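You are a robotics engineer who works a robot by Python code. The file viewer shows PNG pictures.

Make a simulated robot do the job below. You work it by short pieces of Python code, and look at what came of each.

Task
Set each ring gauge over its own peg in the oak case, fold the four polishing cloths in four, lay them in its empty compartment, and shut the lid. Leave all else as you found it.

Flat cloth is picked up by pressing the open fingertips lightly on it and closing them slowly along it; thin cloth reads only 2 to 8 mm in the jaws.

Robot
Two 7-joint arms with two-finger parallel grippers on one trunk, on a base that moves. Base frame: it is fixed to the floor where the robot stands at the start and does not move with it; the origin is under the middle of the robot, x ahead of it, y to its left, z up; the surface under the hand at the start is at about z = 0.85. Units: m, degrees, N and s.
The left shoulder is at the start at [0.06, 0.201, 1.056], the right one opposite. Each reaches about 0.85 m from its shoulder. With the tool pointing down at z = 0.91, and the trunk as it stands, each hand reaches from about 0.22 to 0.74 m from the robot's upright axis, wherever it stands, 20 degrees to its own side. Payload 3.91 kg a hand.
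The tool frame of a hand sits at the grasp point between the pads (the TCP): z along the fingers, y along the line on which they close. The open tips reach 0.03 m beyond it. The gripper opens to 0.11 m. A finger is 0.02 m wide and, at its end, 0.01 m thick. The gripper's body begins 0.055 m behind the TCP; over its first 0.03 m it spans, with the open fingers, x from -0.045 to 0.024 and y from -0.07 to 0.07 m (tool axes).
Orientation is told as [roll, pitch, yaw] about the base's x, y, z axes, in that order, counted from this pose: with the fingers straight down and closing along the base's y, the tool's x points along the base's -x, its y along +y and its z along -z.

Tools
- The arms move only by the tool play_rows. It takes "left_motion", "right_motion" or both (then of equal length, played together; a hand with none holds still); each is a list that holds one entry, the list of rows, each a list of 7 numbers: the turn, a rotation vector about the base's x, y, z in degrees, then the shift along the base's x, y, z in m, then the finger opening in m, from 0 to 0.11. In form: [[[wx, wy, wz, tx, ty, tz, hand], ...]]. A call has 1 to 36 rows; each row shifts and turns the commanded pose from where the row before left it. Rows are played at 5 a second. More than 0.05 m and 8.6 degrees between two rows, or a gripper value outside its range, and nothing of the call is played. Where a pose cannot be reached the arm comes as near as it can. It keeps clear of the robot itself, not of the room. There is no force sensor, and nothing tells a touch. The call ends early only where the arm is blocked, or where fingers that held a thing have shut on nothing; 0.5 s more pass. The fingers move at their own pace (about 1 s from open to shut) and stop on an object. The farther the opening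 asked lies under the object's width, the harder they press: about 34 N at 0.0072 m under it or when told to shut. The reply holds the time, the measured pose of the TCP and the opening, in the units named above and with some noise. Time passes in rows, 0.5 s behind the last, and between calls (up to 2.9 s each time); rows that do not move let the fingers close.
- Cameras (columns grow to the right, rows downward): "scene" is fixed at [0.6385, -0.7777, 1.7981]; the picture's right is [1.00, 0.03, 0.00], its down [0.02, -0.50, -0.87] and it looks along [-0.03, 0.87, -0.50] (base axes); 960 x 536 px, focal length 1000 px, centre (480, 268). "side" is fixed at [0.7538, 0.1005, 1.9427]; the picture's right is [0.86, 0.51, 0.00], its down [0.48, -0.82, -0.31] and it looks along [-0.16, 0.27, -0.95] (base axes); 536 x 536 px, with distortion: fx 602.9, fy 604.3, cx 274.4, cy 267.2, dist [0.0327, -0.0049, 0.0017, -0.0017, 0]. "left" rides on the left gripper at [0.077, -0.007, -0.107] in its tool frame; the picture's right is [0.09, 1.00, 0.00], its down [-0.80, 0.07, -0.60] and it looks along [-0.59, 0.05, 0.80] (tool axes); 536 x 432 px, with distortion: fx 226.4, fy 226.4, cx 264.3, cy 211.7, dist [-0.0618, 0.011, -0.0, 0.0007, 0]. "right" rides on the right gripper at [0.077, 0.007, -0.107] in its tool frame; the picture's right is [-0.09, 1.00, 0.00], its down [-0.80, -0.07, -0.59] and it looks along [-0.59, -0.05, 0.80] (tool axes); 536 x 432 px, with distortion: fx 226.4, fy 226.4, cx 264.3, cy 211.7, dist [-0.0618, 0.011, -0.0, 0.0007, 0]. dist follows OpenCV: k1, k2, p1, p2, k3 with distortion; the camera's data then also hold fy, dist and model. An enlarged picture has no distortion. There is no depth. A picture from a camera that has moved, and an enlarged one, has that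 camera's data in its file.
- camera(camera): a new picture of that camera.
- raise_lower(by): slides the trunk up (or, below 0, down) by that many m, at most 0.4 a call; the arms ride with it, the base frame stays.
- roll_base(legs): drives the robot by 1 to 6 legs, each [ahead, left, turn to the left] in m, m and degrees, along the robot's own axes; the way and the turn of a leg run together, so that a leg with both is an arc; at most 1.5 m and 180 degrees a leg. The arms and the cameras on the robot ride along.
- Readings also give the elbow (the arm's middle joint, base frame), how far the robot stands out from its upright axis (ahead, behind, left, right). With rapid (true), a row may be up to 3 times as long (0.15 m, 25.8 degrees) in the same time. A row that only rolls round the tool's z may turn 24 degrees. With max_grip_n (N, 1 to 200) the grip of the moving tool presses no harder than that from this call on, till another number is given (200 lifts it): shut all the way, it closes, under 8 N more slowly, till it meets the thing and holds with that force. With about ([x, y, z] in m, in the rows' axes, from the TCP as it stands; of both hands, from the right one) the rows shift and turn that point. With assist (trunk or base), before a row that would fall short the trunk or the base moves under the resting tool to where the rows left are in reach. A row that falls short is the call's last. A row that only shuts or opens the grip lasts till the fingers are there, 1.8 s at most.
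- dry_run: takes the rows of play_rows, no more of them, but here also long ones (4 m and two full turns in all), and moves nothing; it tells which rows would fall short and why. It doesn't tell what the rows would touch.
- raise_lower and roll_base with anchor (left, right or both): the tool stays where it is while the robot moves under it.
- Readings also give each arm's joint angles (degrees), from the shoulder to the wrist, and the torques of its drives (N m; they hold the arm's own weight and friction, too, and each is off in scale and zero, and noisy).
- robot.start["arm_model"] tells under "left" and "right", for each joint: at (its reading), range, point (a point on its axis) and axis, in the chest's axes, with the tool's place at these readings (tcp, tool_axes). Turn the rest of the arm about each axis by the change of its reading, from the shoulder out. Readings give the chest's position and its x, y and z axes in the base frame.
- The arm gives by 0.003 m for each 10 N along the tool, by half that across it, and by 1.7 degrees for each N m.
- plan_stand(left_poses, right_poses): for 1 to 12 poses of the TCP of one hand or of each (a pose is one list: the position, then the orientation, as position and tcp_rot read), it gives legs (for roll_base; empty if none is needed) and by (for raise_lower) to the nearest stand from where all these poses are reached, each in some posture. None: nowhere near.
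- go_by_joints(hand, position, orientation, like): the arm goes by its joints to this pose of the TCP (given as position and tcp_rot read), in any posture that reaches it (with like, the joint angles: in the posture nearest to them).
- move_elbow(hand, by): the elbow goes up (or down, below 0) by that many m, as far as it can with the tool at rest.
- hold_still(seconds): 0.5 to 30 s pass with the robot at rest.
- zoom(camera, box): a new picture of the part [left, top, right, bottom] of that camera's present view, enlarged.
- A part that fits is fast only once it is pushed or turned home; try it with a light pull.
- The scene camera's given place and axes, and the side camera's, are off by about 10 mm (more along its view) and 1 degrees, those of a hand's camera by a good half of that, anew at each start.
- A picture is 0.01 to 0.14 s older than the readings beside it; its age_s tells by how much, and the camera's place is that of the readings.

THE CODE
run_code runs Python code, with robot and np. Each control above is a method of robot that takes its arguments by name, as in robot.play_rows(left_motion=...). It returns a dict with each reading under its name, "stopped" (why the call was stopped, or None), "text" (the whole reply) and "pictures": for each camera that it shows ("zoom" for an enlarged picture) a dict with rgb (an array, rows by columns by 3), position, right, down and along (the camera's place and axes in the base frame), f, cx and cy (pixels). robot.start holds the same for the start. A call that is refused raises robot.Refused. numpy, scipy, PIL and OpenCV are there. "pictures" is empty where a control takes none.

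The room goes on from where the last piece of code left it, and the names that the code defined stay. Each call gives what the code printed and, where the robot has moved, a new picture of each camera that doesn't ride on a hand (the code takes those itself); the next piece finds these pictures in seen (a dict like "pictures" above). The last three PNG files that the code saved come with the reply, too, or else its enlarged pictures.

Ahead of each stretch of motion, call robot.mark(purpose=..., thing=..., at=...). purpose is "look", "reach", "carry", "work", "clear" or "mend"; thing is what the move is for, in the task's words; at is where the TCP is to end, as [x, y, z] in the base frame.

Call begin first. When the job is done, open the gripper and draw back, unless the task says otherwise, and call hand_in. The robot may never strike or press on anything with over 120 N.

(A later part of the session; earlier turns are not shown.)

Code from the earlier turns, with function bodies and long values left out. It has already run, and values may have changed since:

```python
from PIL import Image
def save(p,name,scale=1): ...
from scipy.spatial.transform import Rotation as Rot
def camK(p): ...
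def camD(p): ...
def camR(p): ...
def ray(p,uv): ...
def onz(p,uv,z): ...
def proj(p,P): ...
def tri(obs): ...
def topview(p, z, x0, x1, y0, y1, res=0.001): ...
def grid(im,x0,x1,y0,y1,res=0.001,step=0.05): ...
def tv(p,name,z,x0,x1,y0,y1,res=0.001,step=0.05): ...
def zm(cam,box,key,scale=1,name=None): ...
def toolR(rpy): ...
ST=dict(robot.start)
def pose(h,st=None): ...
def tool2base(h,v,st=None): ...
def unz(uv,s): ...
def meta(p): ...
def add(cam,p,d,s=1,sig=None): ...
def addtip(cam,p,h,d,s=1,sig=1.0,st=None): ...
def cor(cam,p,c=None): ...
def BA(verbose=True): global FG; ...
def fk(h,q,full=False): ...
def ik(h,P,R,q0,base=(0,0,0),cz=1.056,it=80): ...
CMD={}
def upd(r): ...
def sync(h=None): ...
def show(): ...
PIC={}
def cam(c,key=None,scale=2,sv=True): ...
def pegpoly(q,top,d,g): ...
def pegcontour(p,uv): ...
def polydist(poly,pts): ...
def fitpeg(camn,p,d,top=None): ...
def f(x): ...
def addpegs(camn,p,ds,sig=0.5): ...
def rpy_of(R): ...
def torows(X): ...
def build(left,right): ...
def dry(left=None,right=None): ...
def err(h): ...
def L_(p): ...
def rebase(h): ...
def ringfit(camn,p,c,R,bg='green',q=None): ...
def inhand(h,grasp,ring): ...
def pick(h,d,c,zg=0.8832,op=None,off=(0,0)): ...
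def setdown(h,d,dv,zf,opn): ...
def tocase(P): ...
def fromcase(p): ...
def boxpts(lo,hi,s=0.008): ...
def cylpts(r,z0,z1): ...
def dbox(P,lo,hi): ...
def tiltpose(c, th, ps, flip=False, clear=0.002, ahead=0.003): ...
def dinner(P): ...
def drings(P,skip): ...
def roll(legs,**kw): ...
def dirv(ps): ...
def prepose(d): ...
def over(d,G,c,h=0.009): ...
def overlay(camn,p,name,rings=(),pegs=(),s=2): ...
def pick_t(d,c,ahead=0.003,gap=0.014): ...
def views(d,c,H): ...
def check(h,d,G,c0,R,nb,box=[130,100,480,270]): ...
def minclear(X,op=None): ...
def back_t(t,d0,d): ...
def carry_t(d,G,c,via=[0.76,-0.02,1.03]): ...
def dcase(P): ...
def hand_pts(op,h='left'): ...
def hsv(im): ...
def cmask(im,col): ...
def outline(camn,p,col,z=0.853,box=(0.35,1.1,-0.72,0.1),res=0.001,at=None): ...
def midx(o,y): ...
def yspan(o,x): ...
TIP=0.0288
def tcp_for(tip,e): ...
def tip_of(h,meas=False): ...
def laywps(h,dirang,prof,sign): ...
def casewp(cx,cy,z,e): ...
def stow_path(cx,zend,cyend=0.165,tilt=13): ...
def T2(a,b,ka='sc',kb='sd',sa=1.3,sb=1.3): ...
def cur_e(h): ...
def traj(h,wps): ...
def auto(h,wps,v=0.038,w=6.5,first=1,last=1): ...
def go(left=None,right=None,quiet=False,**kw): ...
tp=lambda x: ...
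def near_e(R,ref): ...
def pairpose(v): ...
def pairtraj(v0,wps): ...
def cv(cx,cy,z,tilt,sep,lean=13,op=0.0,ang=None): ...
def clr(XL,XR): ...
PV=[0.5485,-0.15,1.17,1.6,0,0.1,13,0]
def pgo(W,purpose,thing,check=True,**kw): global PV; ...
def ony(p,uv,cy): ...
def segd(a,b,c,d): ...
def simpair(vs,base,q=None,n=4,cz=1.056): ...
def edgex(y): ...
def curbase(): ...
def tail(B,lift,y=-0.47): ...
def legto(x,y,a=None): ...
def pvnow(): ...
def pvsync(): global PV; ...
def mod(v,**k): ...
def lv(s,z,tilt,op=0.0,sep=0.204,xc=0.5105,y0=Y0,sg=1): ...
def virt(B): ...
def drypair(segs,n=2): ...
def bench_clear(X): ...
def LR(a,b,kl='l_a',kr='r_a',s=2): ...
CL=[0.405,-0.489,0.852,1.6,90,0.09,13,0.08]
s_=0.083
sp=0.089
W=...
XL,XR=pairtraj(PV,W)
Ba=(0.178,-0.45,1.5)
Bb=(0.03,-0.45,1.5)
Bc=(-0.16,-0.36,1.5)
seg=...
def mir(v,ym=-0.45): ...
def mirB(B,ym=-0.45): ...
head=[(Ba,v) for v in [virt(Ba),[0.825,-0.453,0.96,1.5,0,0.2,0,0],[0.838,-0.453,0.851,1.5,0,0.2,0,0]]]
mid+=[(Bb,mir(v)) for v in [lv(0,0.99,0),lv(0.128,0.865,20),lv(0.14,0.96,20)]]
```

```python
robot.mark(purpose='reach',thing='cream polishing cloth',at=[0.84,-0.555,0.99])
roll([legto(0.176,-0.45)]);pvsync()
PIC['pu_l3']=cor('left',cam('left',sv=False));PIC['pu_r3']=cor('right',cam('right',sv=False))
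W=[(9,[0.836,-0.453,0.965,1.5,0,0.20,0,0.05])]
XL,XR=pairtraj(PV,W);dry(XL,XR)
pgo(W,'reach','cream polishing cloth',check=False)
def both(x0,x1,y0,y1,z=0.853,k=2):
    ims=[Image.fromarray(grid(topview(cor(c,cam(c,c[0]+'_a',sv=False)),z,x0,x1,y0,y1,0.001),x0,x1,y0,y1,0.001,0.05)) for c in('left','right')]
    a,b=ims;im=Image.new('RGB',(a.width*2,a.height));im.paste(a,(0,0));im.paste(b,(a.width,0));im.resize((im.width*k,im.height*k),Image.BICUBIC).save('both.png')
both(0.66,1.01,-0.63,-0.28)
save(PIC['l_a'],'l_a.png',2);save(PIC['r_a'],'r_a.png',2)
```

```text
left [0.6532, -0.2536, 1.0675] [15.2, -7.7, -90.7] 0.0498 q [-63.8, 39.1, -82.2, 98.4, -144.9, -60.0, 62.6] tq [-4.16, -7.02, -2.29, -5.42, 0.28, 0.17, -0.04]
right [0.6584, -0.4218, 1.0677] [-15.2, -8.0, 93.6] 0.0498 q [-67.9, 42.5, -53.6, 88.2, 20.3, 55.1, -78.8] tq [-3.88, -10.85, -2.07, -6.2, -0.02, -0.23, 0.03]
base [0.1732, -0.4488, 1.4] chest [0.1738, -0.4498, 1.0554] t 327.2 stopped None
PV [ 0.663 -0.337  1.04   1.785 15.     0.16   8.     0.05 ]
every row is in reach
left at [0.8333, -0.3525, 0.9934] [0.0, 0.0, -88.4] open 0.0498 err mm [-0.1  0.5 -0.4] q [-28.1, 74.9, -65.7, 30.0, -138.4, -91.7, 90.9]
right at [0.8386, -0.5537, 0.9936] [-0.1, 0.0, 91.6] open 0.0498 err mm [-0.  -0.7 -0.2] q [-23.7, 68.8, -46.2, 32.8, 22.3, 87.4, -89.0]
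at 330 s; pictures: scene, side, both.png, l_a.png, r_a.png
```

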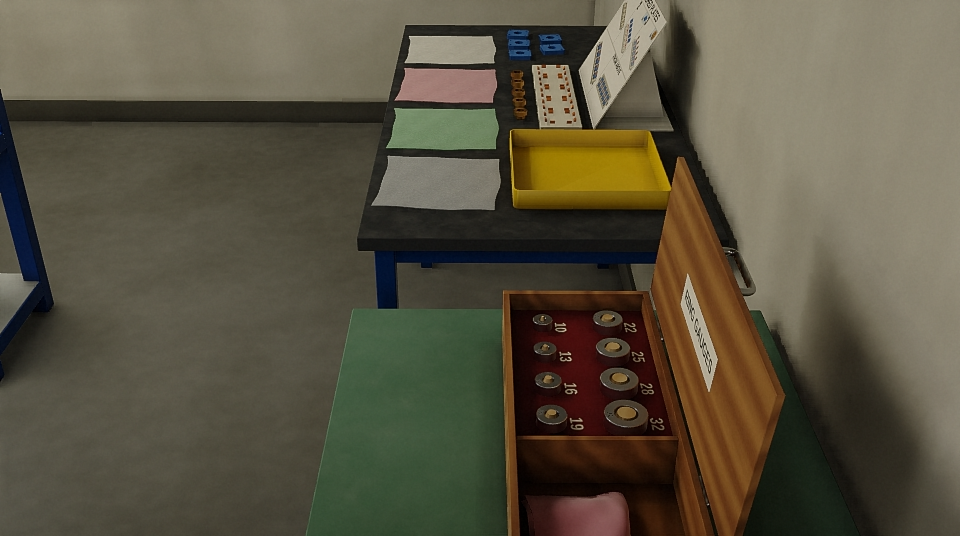

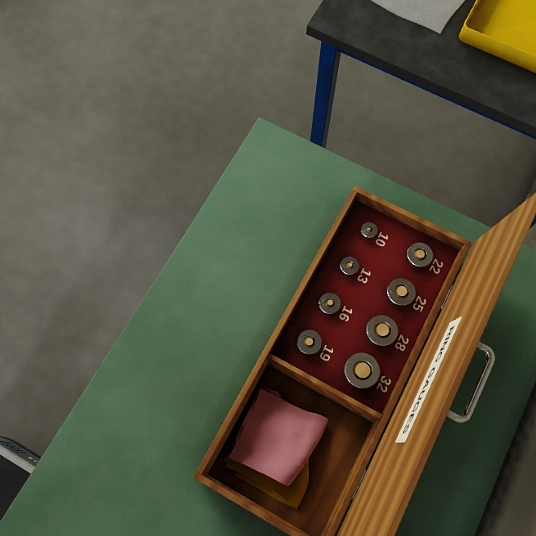

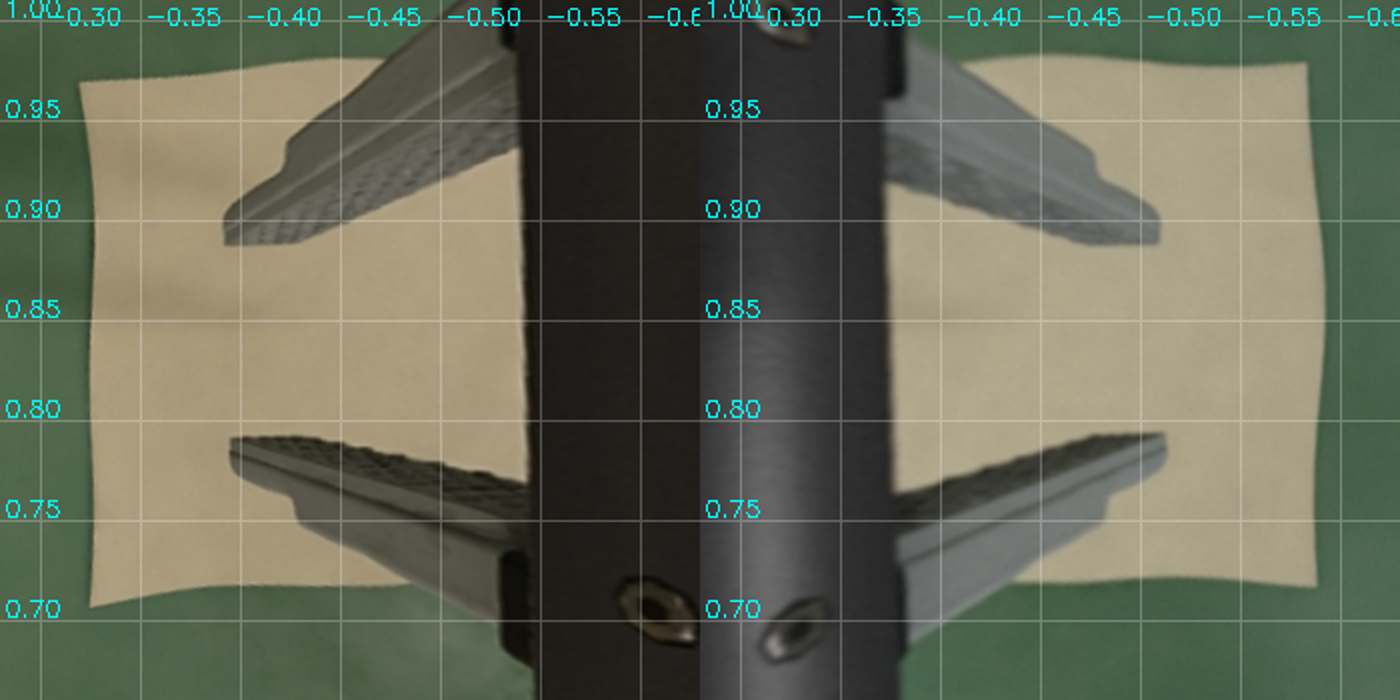

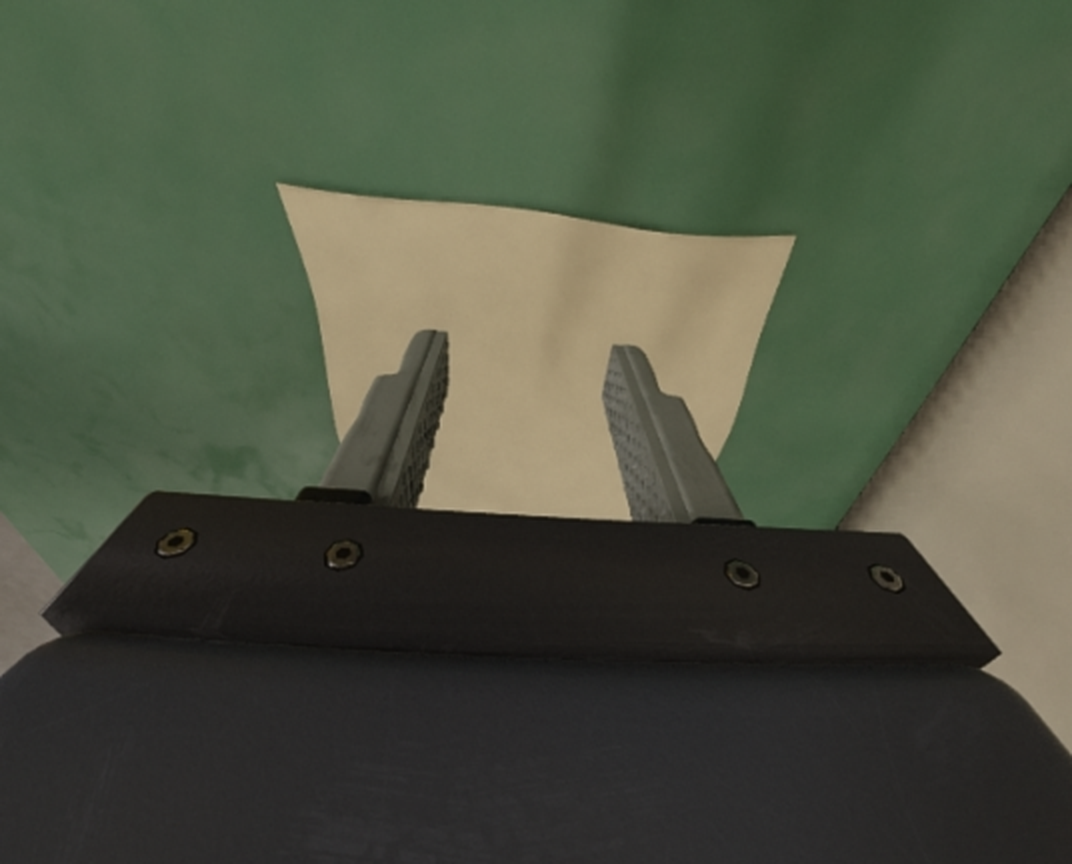

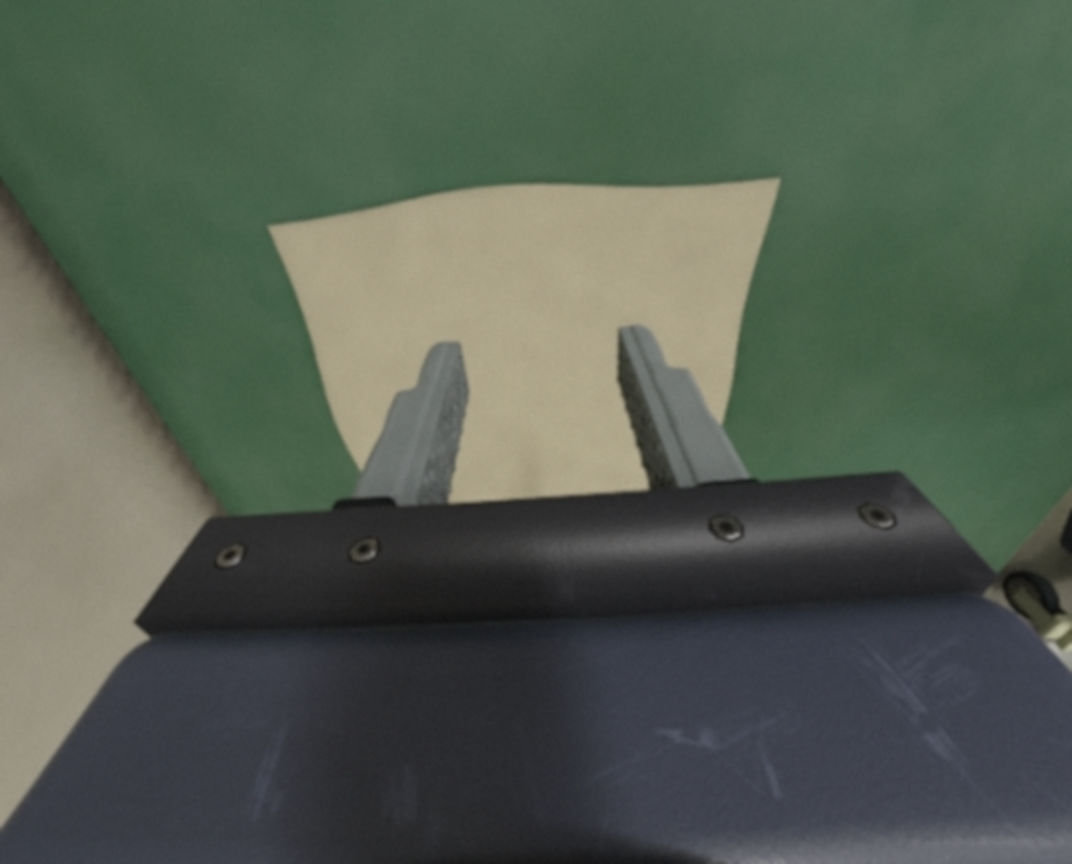

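```python
PK=[0.844,-0.457,0.8797-TIP,1.9,0,0.205,0,0.05]
W=[(5,mod(PK,z=0.862)),(8,PK),(9,PK)]
XL,XR=pairtraj(PV,W);dry(XL,XR)
pgo(W,'reach','cream polishing cloth',check=False)
ez=[ST[h+'_position'][2]-CMD[h][0][2] for h in('left','right')];print(ez)
if min(ez)>0.001:
    pgo([(10,mod(PK,op=0.0)),(11,mod(PK,op=0.0))],'work','cream polishing cloth',check=False)
cam('left','l_a');cam('right','r_a')
```

```text
every row is in reach
left at [0.8407, -0.3545, 0.8816] [0.0, 0.0, -87.9] open 0.0498 err mm [0.1 0.1 1.9] q [-26.5, 83.6, -64.4, 35.0, -135.2, -79.7, 89.3]
right at [0.8478, -0.5606, 0.8815] [-0.1, 0.0, 91.6] open 0.0498 err mm [ 0.4 -1.2  1.8] q [-20.4, 76.9, -45.2, 37.2, 24.7, 75.0, -91.1]
[np.float64(0.0019000000000000128), np.float64(0.0017999999999999128)]
left at [0.8401, -0.3548, 0.8815] [0.3, 0.2, -88.0] open 0.0023 err mm [-0.5 -0.2  1.8] q [-26.9, 83.5, -64.6, 35.6, -135.2, -79.3, 89.0]
right at [0.8478, -0.5603, 0.8815] [-0.2, -0.1, 91.8] open 0.0023 err mm [ 0.4 -0.9  1.8] q [-20.4, 76.8, -45.0, 37.3, 24.6, 74.9, -91.3]
at 337 s; pictures: scene, side, l_a.png, r_a.png
```

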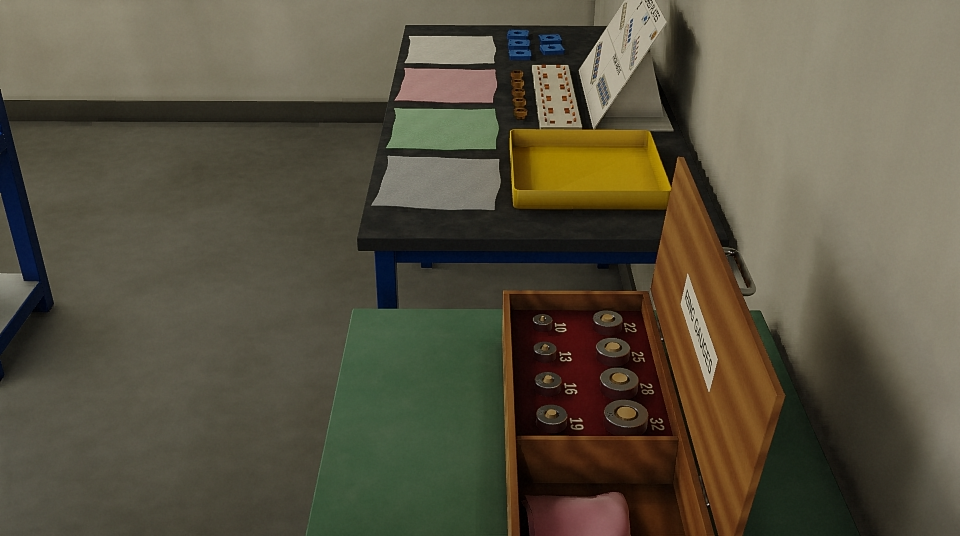

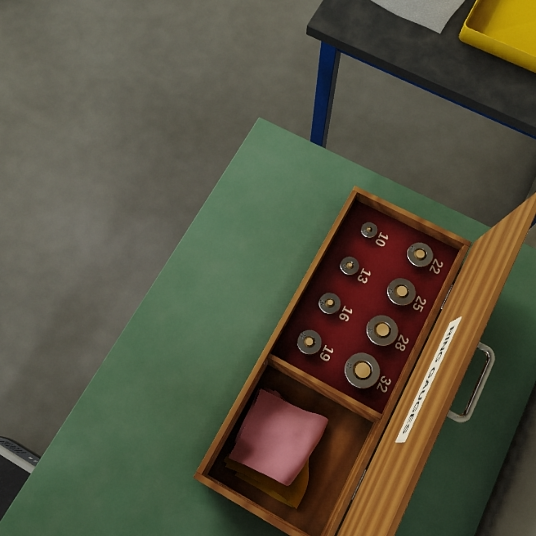

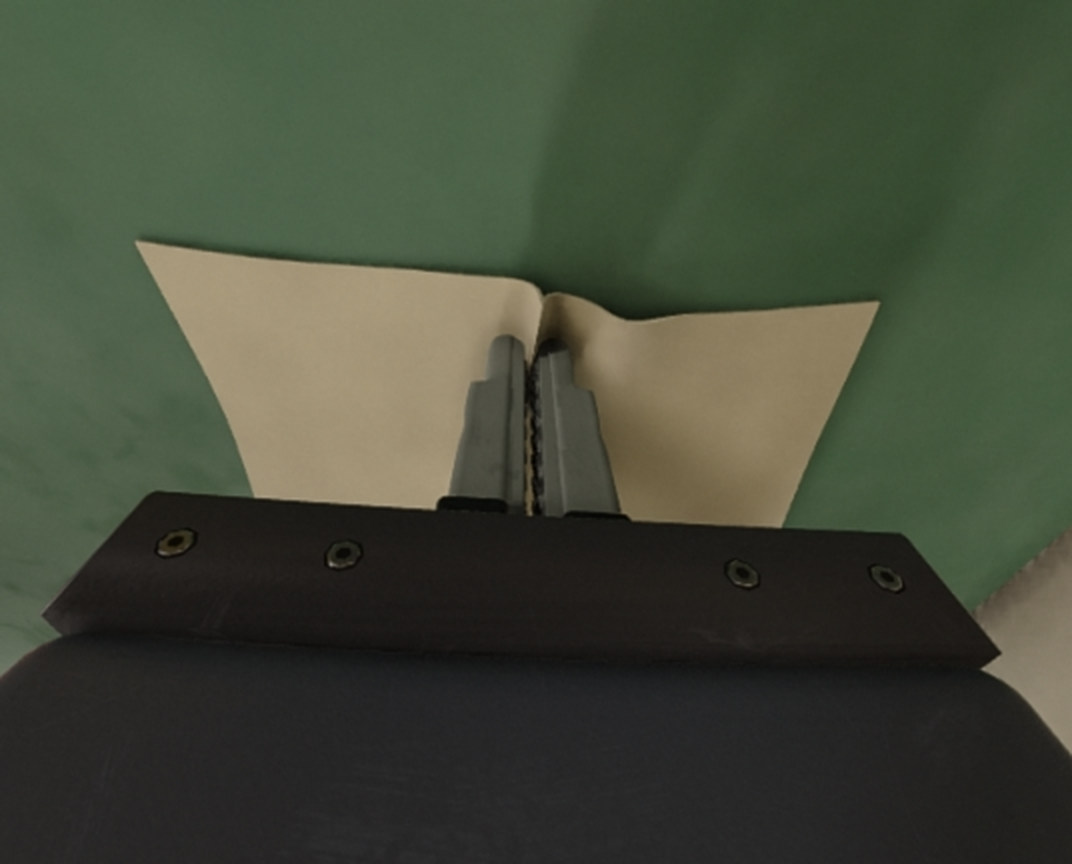

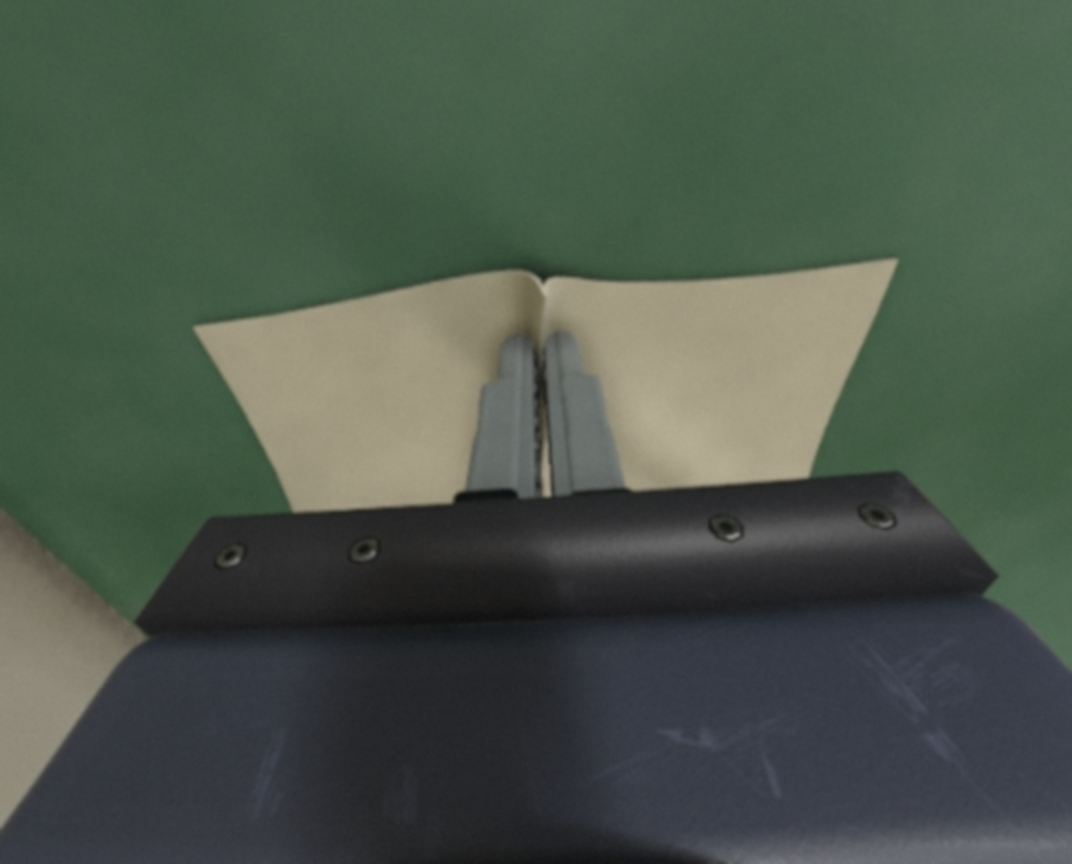

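```python
bx,by,_=curbase()
W=[(3,mod(PK,z=0.905,x=0.842,op=0,sep=0.204)),(6,mod(PK,z=0.97,x=0.825,ang=-5,op=0,sep=0.204)),(9,[0.785,-0.465,0.995,-25,0,0.204,0,0]),(16,[bx+0.50,by-0.045,0.995,-77,0,0.204,0,0]),(19,[bx+0.48,by-0.05,0.992,-88.4,0,0.204,0,0])]
XL,XR=pairtraj(PV,W);dry(XL,XR)
pgo(W,'work','cream polishing cloth',check=False)
robot.mark(purpose='carry',thing='cream polishing cloth',at=[0.40,-0.35,1.02])
roll([legto(0.022,-0.30)]);pvsync()
cam('left','l_a');cam('right','r_a')
```

```text
every row is in reach
left at [0.7576, -0.4917, 1.0215] [0.2, -0.1, -176.7] open 0.0023 err mm [2.5 4.1 0.7] q [-42.2, 66.5, -38.3, 42.6, -163.6, -85.0, 21.6]
right at [0.5543, -0.5053, 1.022] [0.0, 0.0, 3.4] open 0.0023 err mm [ 3.2 -3.9  1.2] q [-83.0, 50.6, -79.1, 106.9, 32.2, 67.5, -8.3]
STOPPED stopped in row 19 (left hand): the arm was blocked (arm near the other arm); the commanded pose is now the measured one time: 341.7
left_position: [0.7576, -0.4917, 1.0215]
left_tcp_rot: [0.2, -0.1, -176.7]
left_opening: 0.0023
left_joint angles: [-42.2, 66.5, -38.3, 42.6, -163.6, -85.0, 21.6]
left_joint torques: [-6.42, -19.19, -1.77, -5.51, -0.05, 0.2, 0.02]
left_elbow: [0.46, -0.393, 1.254]
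right_position: [0.5543, -0.5053, 1.022]
right_tcp_rot: [0.0, 0.0, 3.4]
right_opening: 0.0023
right_joint angles: [-83.0, 50.6, -79.1, 106.9, 32.2, 67.5, -8.3]
right_joint torques: [-3.05, -9.14, -3.43, -4.5, -0.07, -0.02, -0.01]
right_elbow: [0.2651, -0.48, 1.347]
left joints allow a turn about the tool's z of: [190.0, 0.0]
right joints allow a turn about the tool's z of: [20.0, -200.0]
trunk travel left (down, up): [-0.5, 0.09]
robot x, y, heading: [0.1731, -0.4487, 1.4]
stands out: [0.69, 0.29, 0.3, 0.29]
chest position: [0.1741, -0.4507, 1.0562]
chest axes: [[0.9998, 0.0206, -0.0021], [-0.0206, 0.9998, 0.0001], [0.0021, -0.0001, 1.0]]
stopped in row 19 (left hand): the arm was blocked (arm near the other arm); the commanded pose is now the measured one
Traceback (most recent call last):
  File "code116", line 4, in <module>
    pgo(W,'work','cream polishing cloth',check=False)
    ~~~^^^^^^^^^^^^^^^^^^^^^^^^^^^^^^^^^^^^^^^^^^^^^^
  File "code75", line 7, in pgo
    robot.mark(purpose=purpose,thing=thing,at=L_(XL[-1,:3]));PV=list(W[-1][1]);go(XL,XR,**kw)
                                                                               ~~^^^^^^^^^^^^
  File "code62", line 43, in go
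    raise RuntimeError('stopped')
RuntimeError: stopped
at 342 s; pictures: scene, side
```

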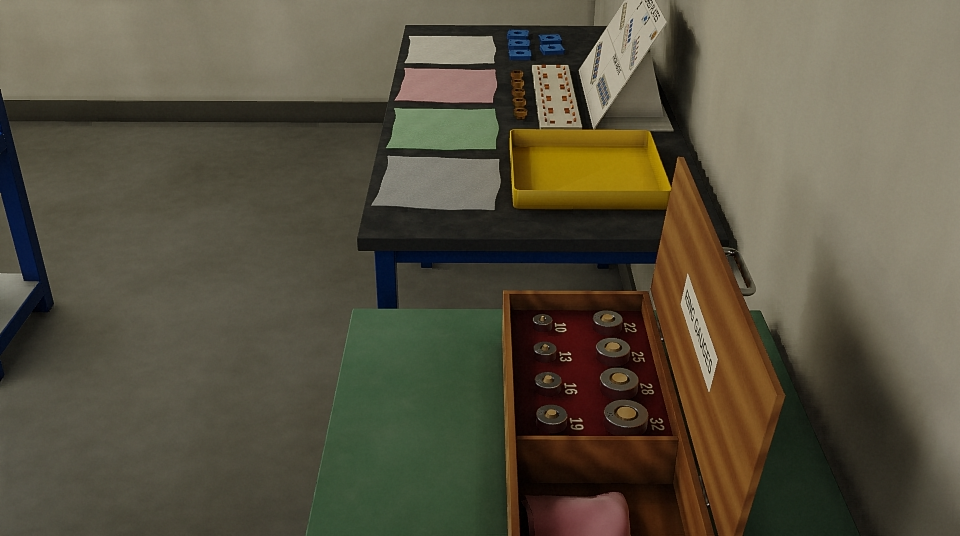

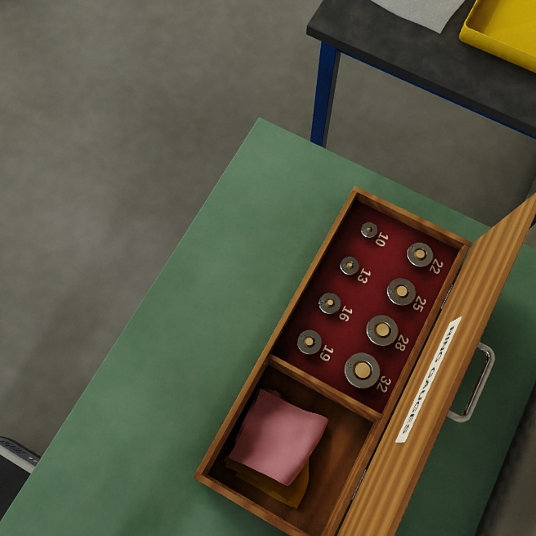

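```python
pvsync();show()
cam('left','l_a');cam('right','r_a')
def lw(s,z,tilt,op=0.0,sep=0.204,y0=-0.35,ang=-88.4,lean=0,dx=0):
    y=y0+s;return [edgex(y)-0.007+0.102+dx,y,z,ang,tilt,sep,lean,op]
def gapnow():
    J={}
    for h in('left','right'):
        p,R,pts,_=fk(h,np.array(ST[h+'_joint angles']),True);J[h]=[pts[1],pts[3],pts[5],p]
    return min(segd(J['left'][i],J['left'][i+1],J['right'][j],J['right'][j+1]) for i,j in[(1,1),(1,2),(2,1),(0,1),(1,0)])
print('gap now',gapnow())
B=(0.022,-0.30,1.4)
for y0 in(-0.35,-0.39,-0.42):
  for extra in(0,-4,-8):
    seg=[virt(B),lw(0,0.975,2,y0=y0,ang=-87),lw(.014,.961,4,y0=y0,ang=-88.4+extra),lw(.062,.918,10,y0=y0,ang=-88.4+extra),lw(.108,.878,17,y0=y0,ang=-88.4+extra),lw(.128,.865,20,y0=y0,ang=-88.4+extra),lw(.14,.93,20,y0=y0,ang=-88.4+extra)]
    print(y0,extra,drypair([(B,v) for v in seg],n=4))
```

```text
PV [  0.656  -0.499   0.993 -86.201   0.      0.204   0.      0.   ]
left [0.7576, -0.4917, 1.0215] [0.2, -0.1, -176.7] 0.0023 q [-42.2, 66.5, -38.3, 42.6, -163.6, -85.0, 21.6] tq [-6.42, -19.19, -1.77, -5.51, -0.05, 0.2, 0.02]
right [0.5543, -0.5053, 1.022] [0.0, 0.0, 3.4] 0.0023 q [-83.0, 50.6, -79.1, 106.9, 32.2, 67.5, -8.3] tq [-3.05, -9.14, -3.43, -4.5, -0.07, -0.02, -0.01]
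base [0.1731, -0.4487, 1.4] chest [0.1741, -0.4507, 1.0562] t 341.7 stopped stopped in row 19 (left hand): the arm was blocked (arm near the other arm); the commanded pose is now the measured one
gap now 0.08003575081649643
-0.35 0 right : row 7 (row 7: the arm would meet the other arm; short by 0.006 m and 1.0 
-0.35 -4 right : row 6 (row 6: the arm would meet the other arm; short by 0.005 m and 1.0 
-0.35 -8 right : row 6 (row 6: the arm would meet the other arm; short by 0.008 m and 2.0 
-0.39 0 every row is in reach
-0.39 -4 right : row 8 (row 8: the arm would meet the other arm; short by 0.005 m and 1.0 
-0.39 -8 right : row 7 (row 7: the arm would meet the other arm; short by 0.005 m and 2.0 
-0.42 0 every row is in reach
-0.42 -4 right : row 9, 10 (row 9: the arm would meet the other arm; short by 0.006 m and 1.0 
-0.42 -8 right : row 8 (row 8: the arm would meet the other arm; short by 0.008 m and 2.0
at 343 s; pictures: scene, side, l_a.png, r_a.png
```

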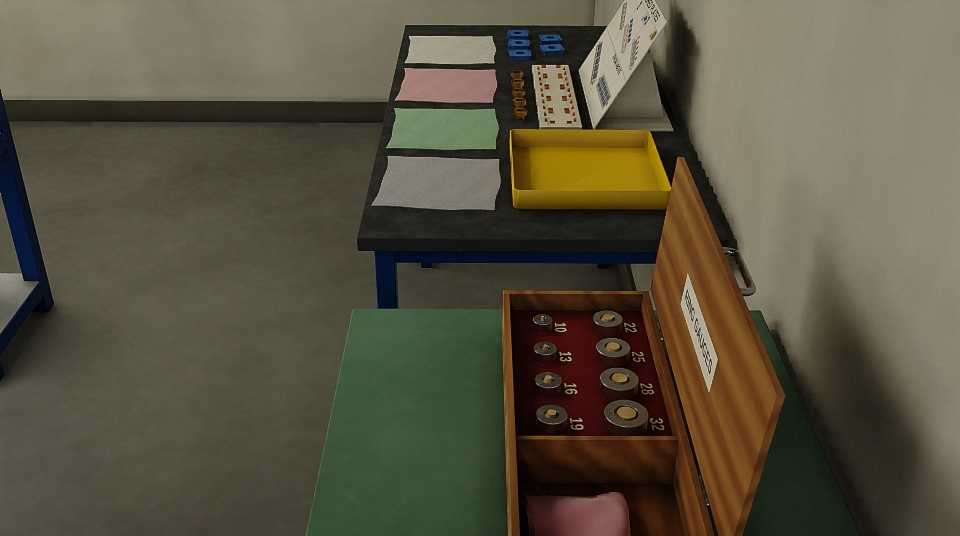

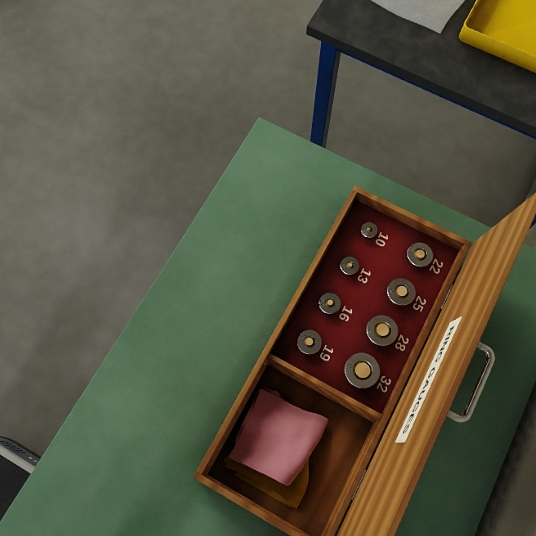

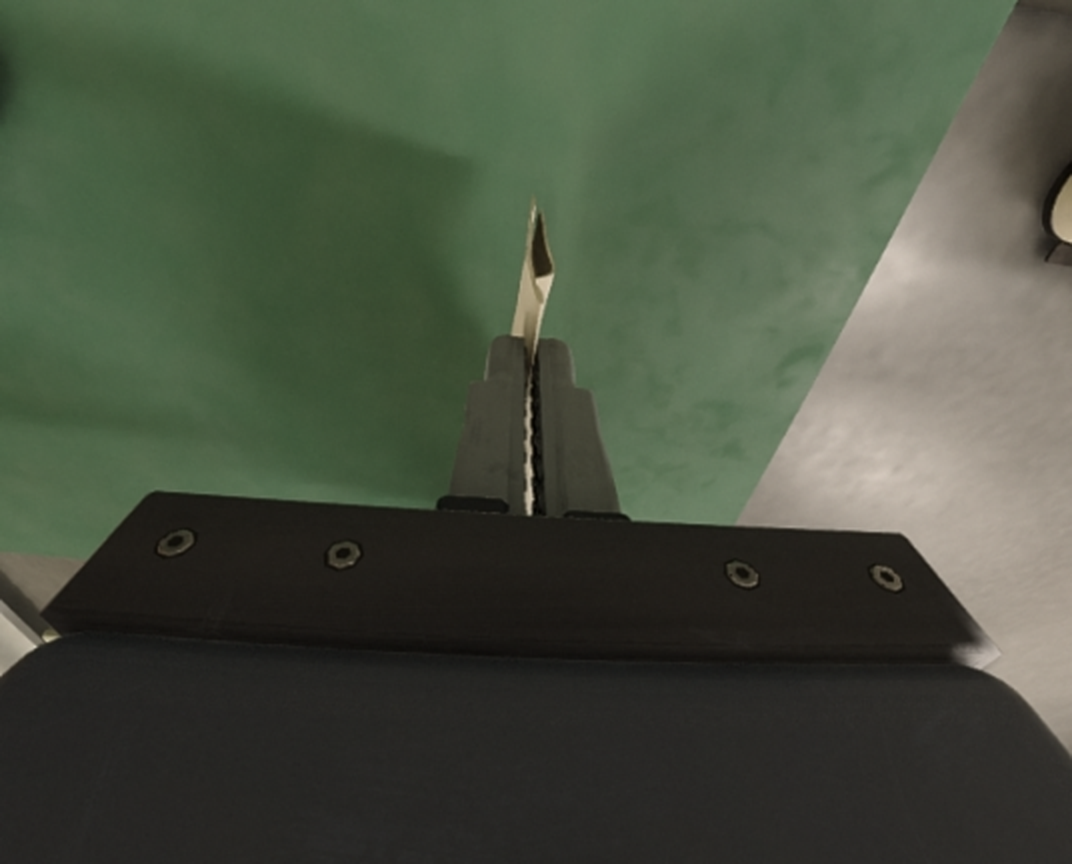

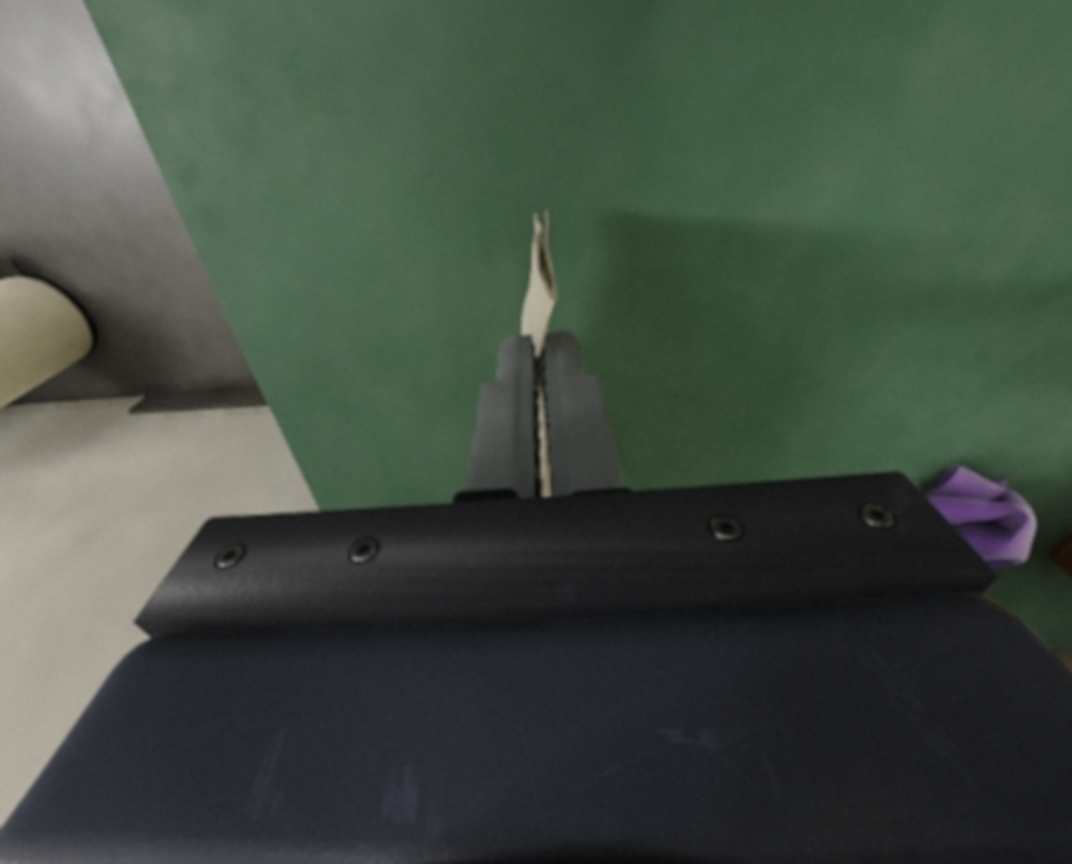

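```python
def virt(B):
    b=curbase();d=Rot.from_euler('z',B[2]-b[2],degrees=True).as_matrix()@[PV[0]-b[0],PV[1]-b[1],0]
    return mod(PV,x=B[0]+d[0],y=B[1]+d[1],ang=PV[3]+B[2]-b[2])
y0=-0.35
for hd in(-10,-18,-25):
  for ah,lf in((0.48,-0.09),(0.46,-0.13),(0.45,-0.17)):
    c=lw(0,0.99,0,y0=y0);d=Rot.from_euler('z',hd,degrees=True).as_matrix()@[ah,lf,0];B=(round(c[0]-d[0],3),round(c[1]-d[1],3),hd)
    out=[]
    for extra in(0,-8):
        seg=[virt(B),lw(0,0.99,0,y0=y0),lw(.014,.961,4,y0=y0,ang=-88.4+extra),lw(.062,.918,10,y0=y0,ang=-88.4+extra),lw(.108,.878,17,y0=y0,ang=-88.4+extra),lw(.128,.865,20,y0=y0,ang=-88.4+extra),lw(.14,.95,20,y0=y0,ang=-88.4+extra)]
        out.append(drypair([(B,v) for v in seg],n=5))
    print(B,(ah,lf),out)
```

```text
(np.float64(0.046), np.float64(-0.178), -10) (0.48, -0.09) ['every row is in reach', 'every row is in reach']
(np.float64(0.073), np.float64(-0.142), -10) (0.46, -0.13) ['every row is in reach', 'every row is in reach']
(np.float64(0.089), np.float64(-0.104), -10) (0.45, -0.17) ['every row is in reach', 'every row is in reach']
(np.float64(0.074), np.float64(-0.116), -18) (0.48, -0.09) ['every row is in reach', 'every row is in reach']
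(np.float64(0.106), np.float64(-0.084), -18) (0.46, -0.13) ['every row is in reach', 'every row is in reach']
(np.float64(0.128), np.float64(-0.049), -18) (0.45, -0.17) ['every row is in reach', 'every row is in reach']
(np.float64(0.106), np.float64(-0.066), -25) (0.48, -0.09) ['every row is in reach', 'every row is in reach']
(np.float64(0.141), np.float64(-0.038), -25) (0.46, -0.13) ['every row is in reach', 'every row is in reach']
(np.float64(0.167), np.float64(-0.006), -25) (0.45, -0.17) ['every row is in reach', 'every row is in reach']
at 343 s; pictures: scene, side
```

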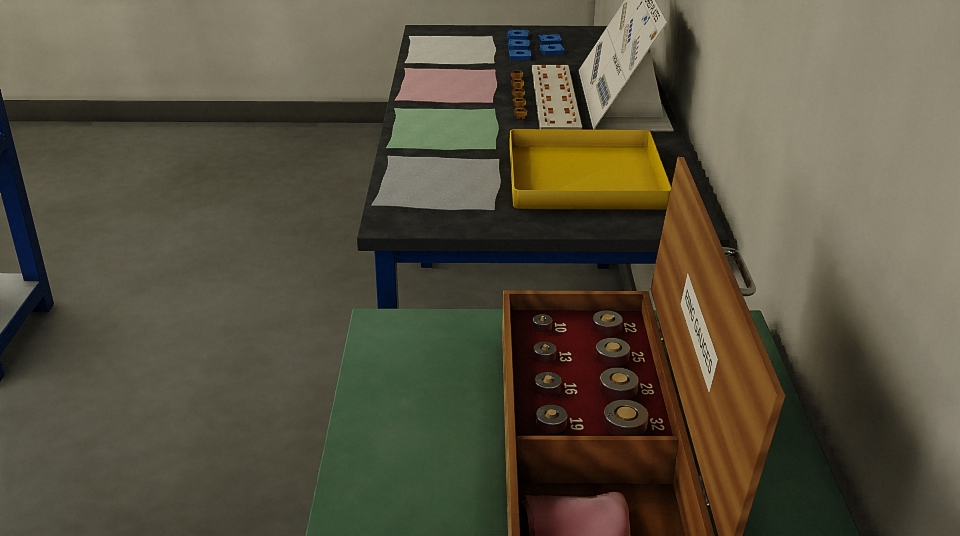

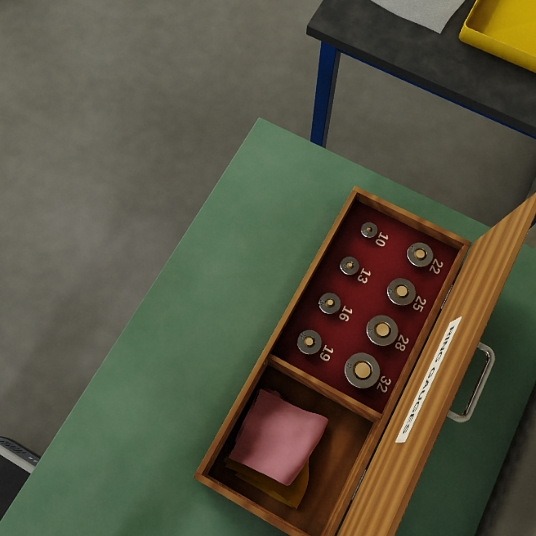

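```python
def legto(x,y,a=None):
    bx,by,ba=curbase();t=0.0 if a is None else a-ba;k=1 if abs(t)<1e-6 else np.radians(t/2)/np.sin(np.radians(t/2))
    d=k*Rot.from_euler('z',-ba-t/2,degrees=True).as_matrix()@[x-bx,y-by,0]
    return [float(d[0]),float(d[1]),float(t)]
y0=-0.42;hd=-14
c=lw(0,0.99,0,y0=y0);d=Rot.from_euler('z',hd,degrees=True).as_matrix()@[0.47,-0.11,0];B=(float(c[0]-d[0]),float(c[1]-d[1]),hd);print(B,legto(*B))
robot.mark(purpose='carry',thing='cream polishing cloth',at=[0.405,y0,1.02])
roll([legto(*B)]);pvsync()
W=[(5,lw(0,0.99,0,y0=y0)),(8,lw(.014,.961,4,y0=y0)),(12,lw(.062,.918,10,y0=y0)),(16,lw(.108,.878,17,y0=y0)),(19,lw(.128,.865,20,y0=y0))]
XL,XR=pairtraj(PV,W);dry(XL,XR)
pl=cor('left',cam('left','l_a'));pr=cor('right',cam('right','r_a'))
print(tip_of('right'),tip_of('left'))
```

```text
(0.07554741716624519, -0.19956417917779656, -14) [-0.1246771615376093, 0.23764109741185985, -15.4]
left [0.628, -0.3947, 1.0219] [0.2, -0.1, 168.1] 0.0023 q [-42.2, 66.5, -38.3, 42.7, -163.6, -85.0, 21.7] tq [-6.31, -18.84, -1.64, -5.67, -0.02, 0.24, -0.05]
right [0.4283, -0.3546, 1.0222] [0.0, 0.0, -11.8] 0.0023 q [-83.0, 50.5, -79.1, 106.9, 32.2, 67.5, -8.4] tq [-2.79, -8.75, -3.15, -4.56, -0.1, 0.08, 0.06]
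base [0.0712, -0.2044, -14.0] chest [0.0759, -0.2023, 1.0562] t 344.9 stopped None
PV [   0.528   -0.375    0.993 -101.382    0.       0.204    0.       0.   ]
every row is in reach
[ 0.4283 -0.3546  0.9934] [ 0.6279 -0.3948  0.9931]
at 346 s; pictures: scene, side, l_a.png, r_a.png
```

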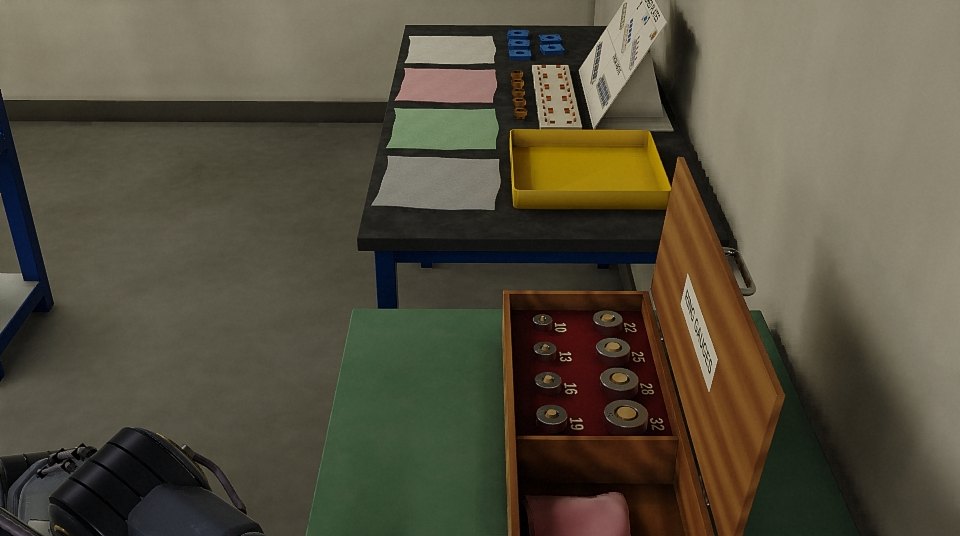

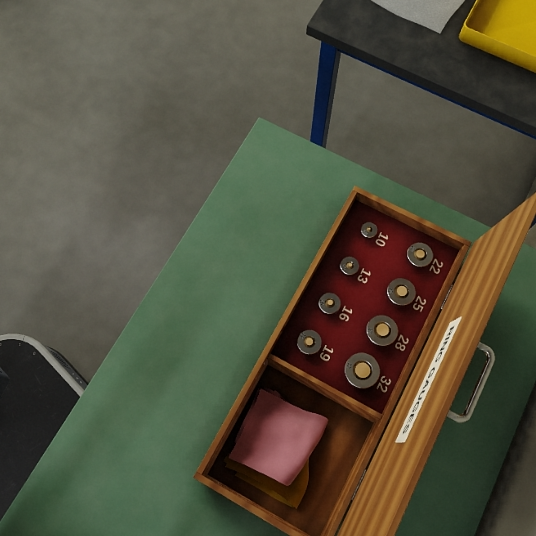

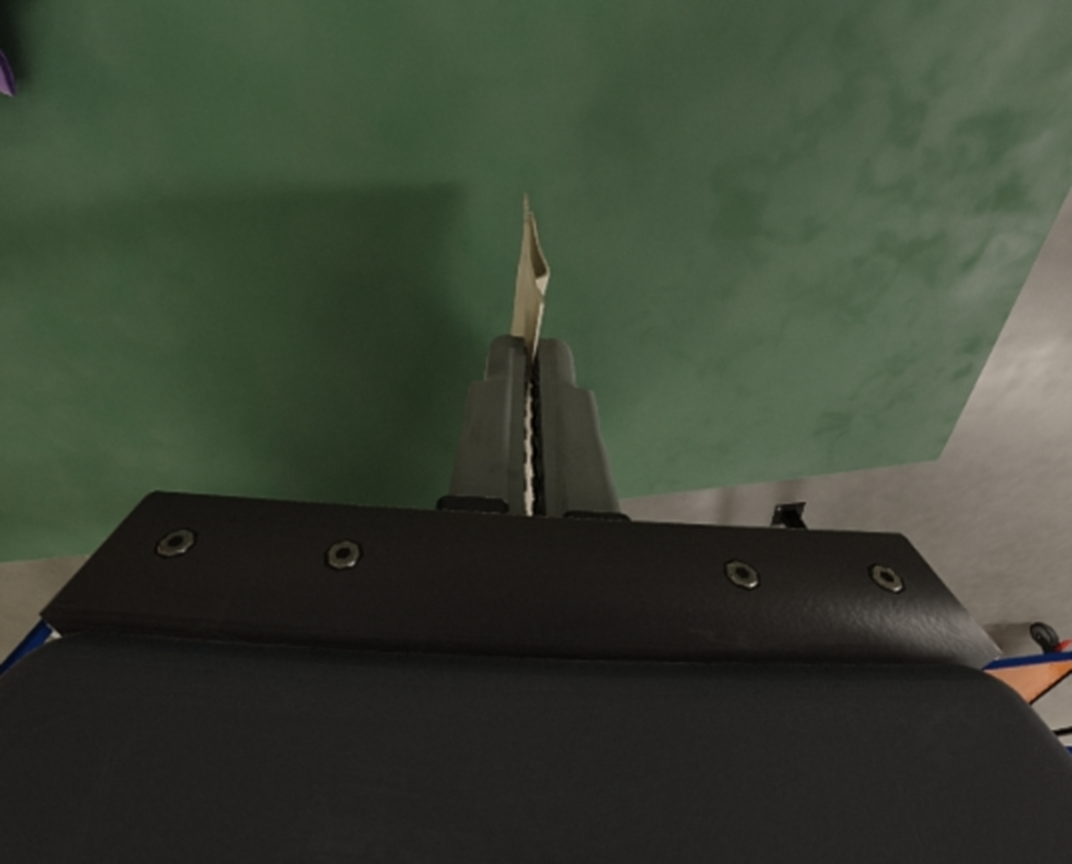

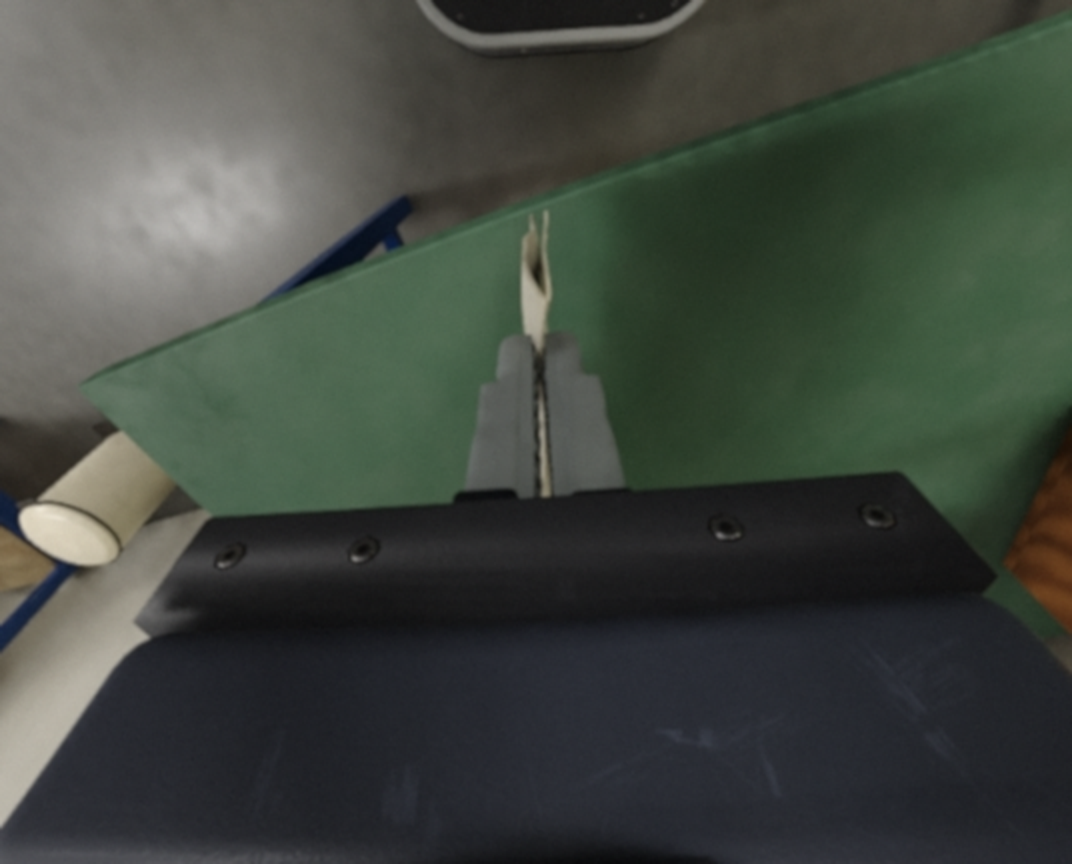

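```python
c=onz(pr,unz((540,214),2),0.883);print('corner beyond tip',np.linalg.norm((c-tip_of('right'))[:2]))
print([np.round(onz(pr,unz(uv,2),0.851)[0]-edgex(onz(pr,unz(uv,2),0.851)[1]),4) for uv in[(400,258),(700,150)]])
dx=-0.001
W=[(5,lw(0,0.99,0,y0=y0,dx=dx)),(8,lw(.014,.961,4,y0=y0,dx=dx)),(12,lw(.062,.918,10,y0=y0,dx=dx)),(16,lw(.108,.878,17,y0=y0,dx=dx)),(19,lw(.128,.865,20,y0=y0,dx=dx))]
pgo(W,'work','cream polishing cloth',check=False);print(gapnow())
cam('left','l_a');cam('right','r_a')
```

```text
corner beyond tip 0.024046162784111636
[np.float64(0.0002), np.float64(0.0001)]
left at [0.6016, -0.2792, 0.8922] [20.1, -0.2, -178.3] open 0.0023 err mm [-0.4  0.1  0.1] q [-36.1, 54.2, -38.8, 90.4, -137.4, -45.4, -4.3]
right at [0.3978, -0.2848, 0.8915] [-20.0, 0.1, 1.7] open 0.0023 err mm [-0.3  0.2 -0.6] q [-90.9, 73.3, -62.2, 110.9, 34.7, 52.7, -2.4]
0.08883786465863618
at 351 s; pictures: scene, side, l_a.png, r_a.png
```

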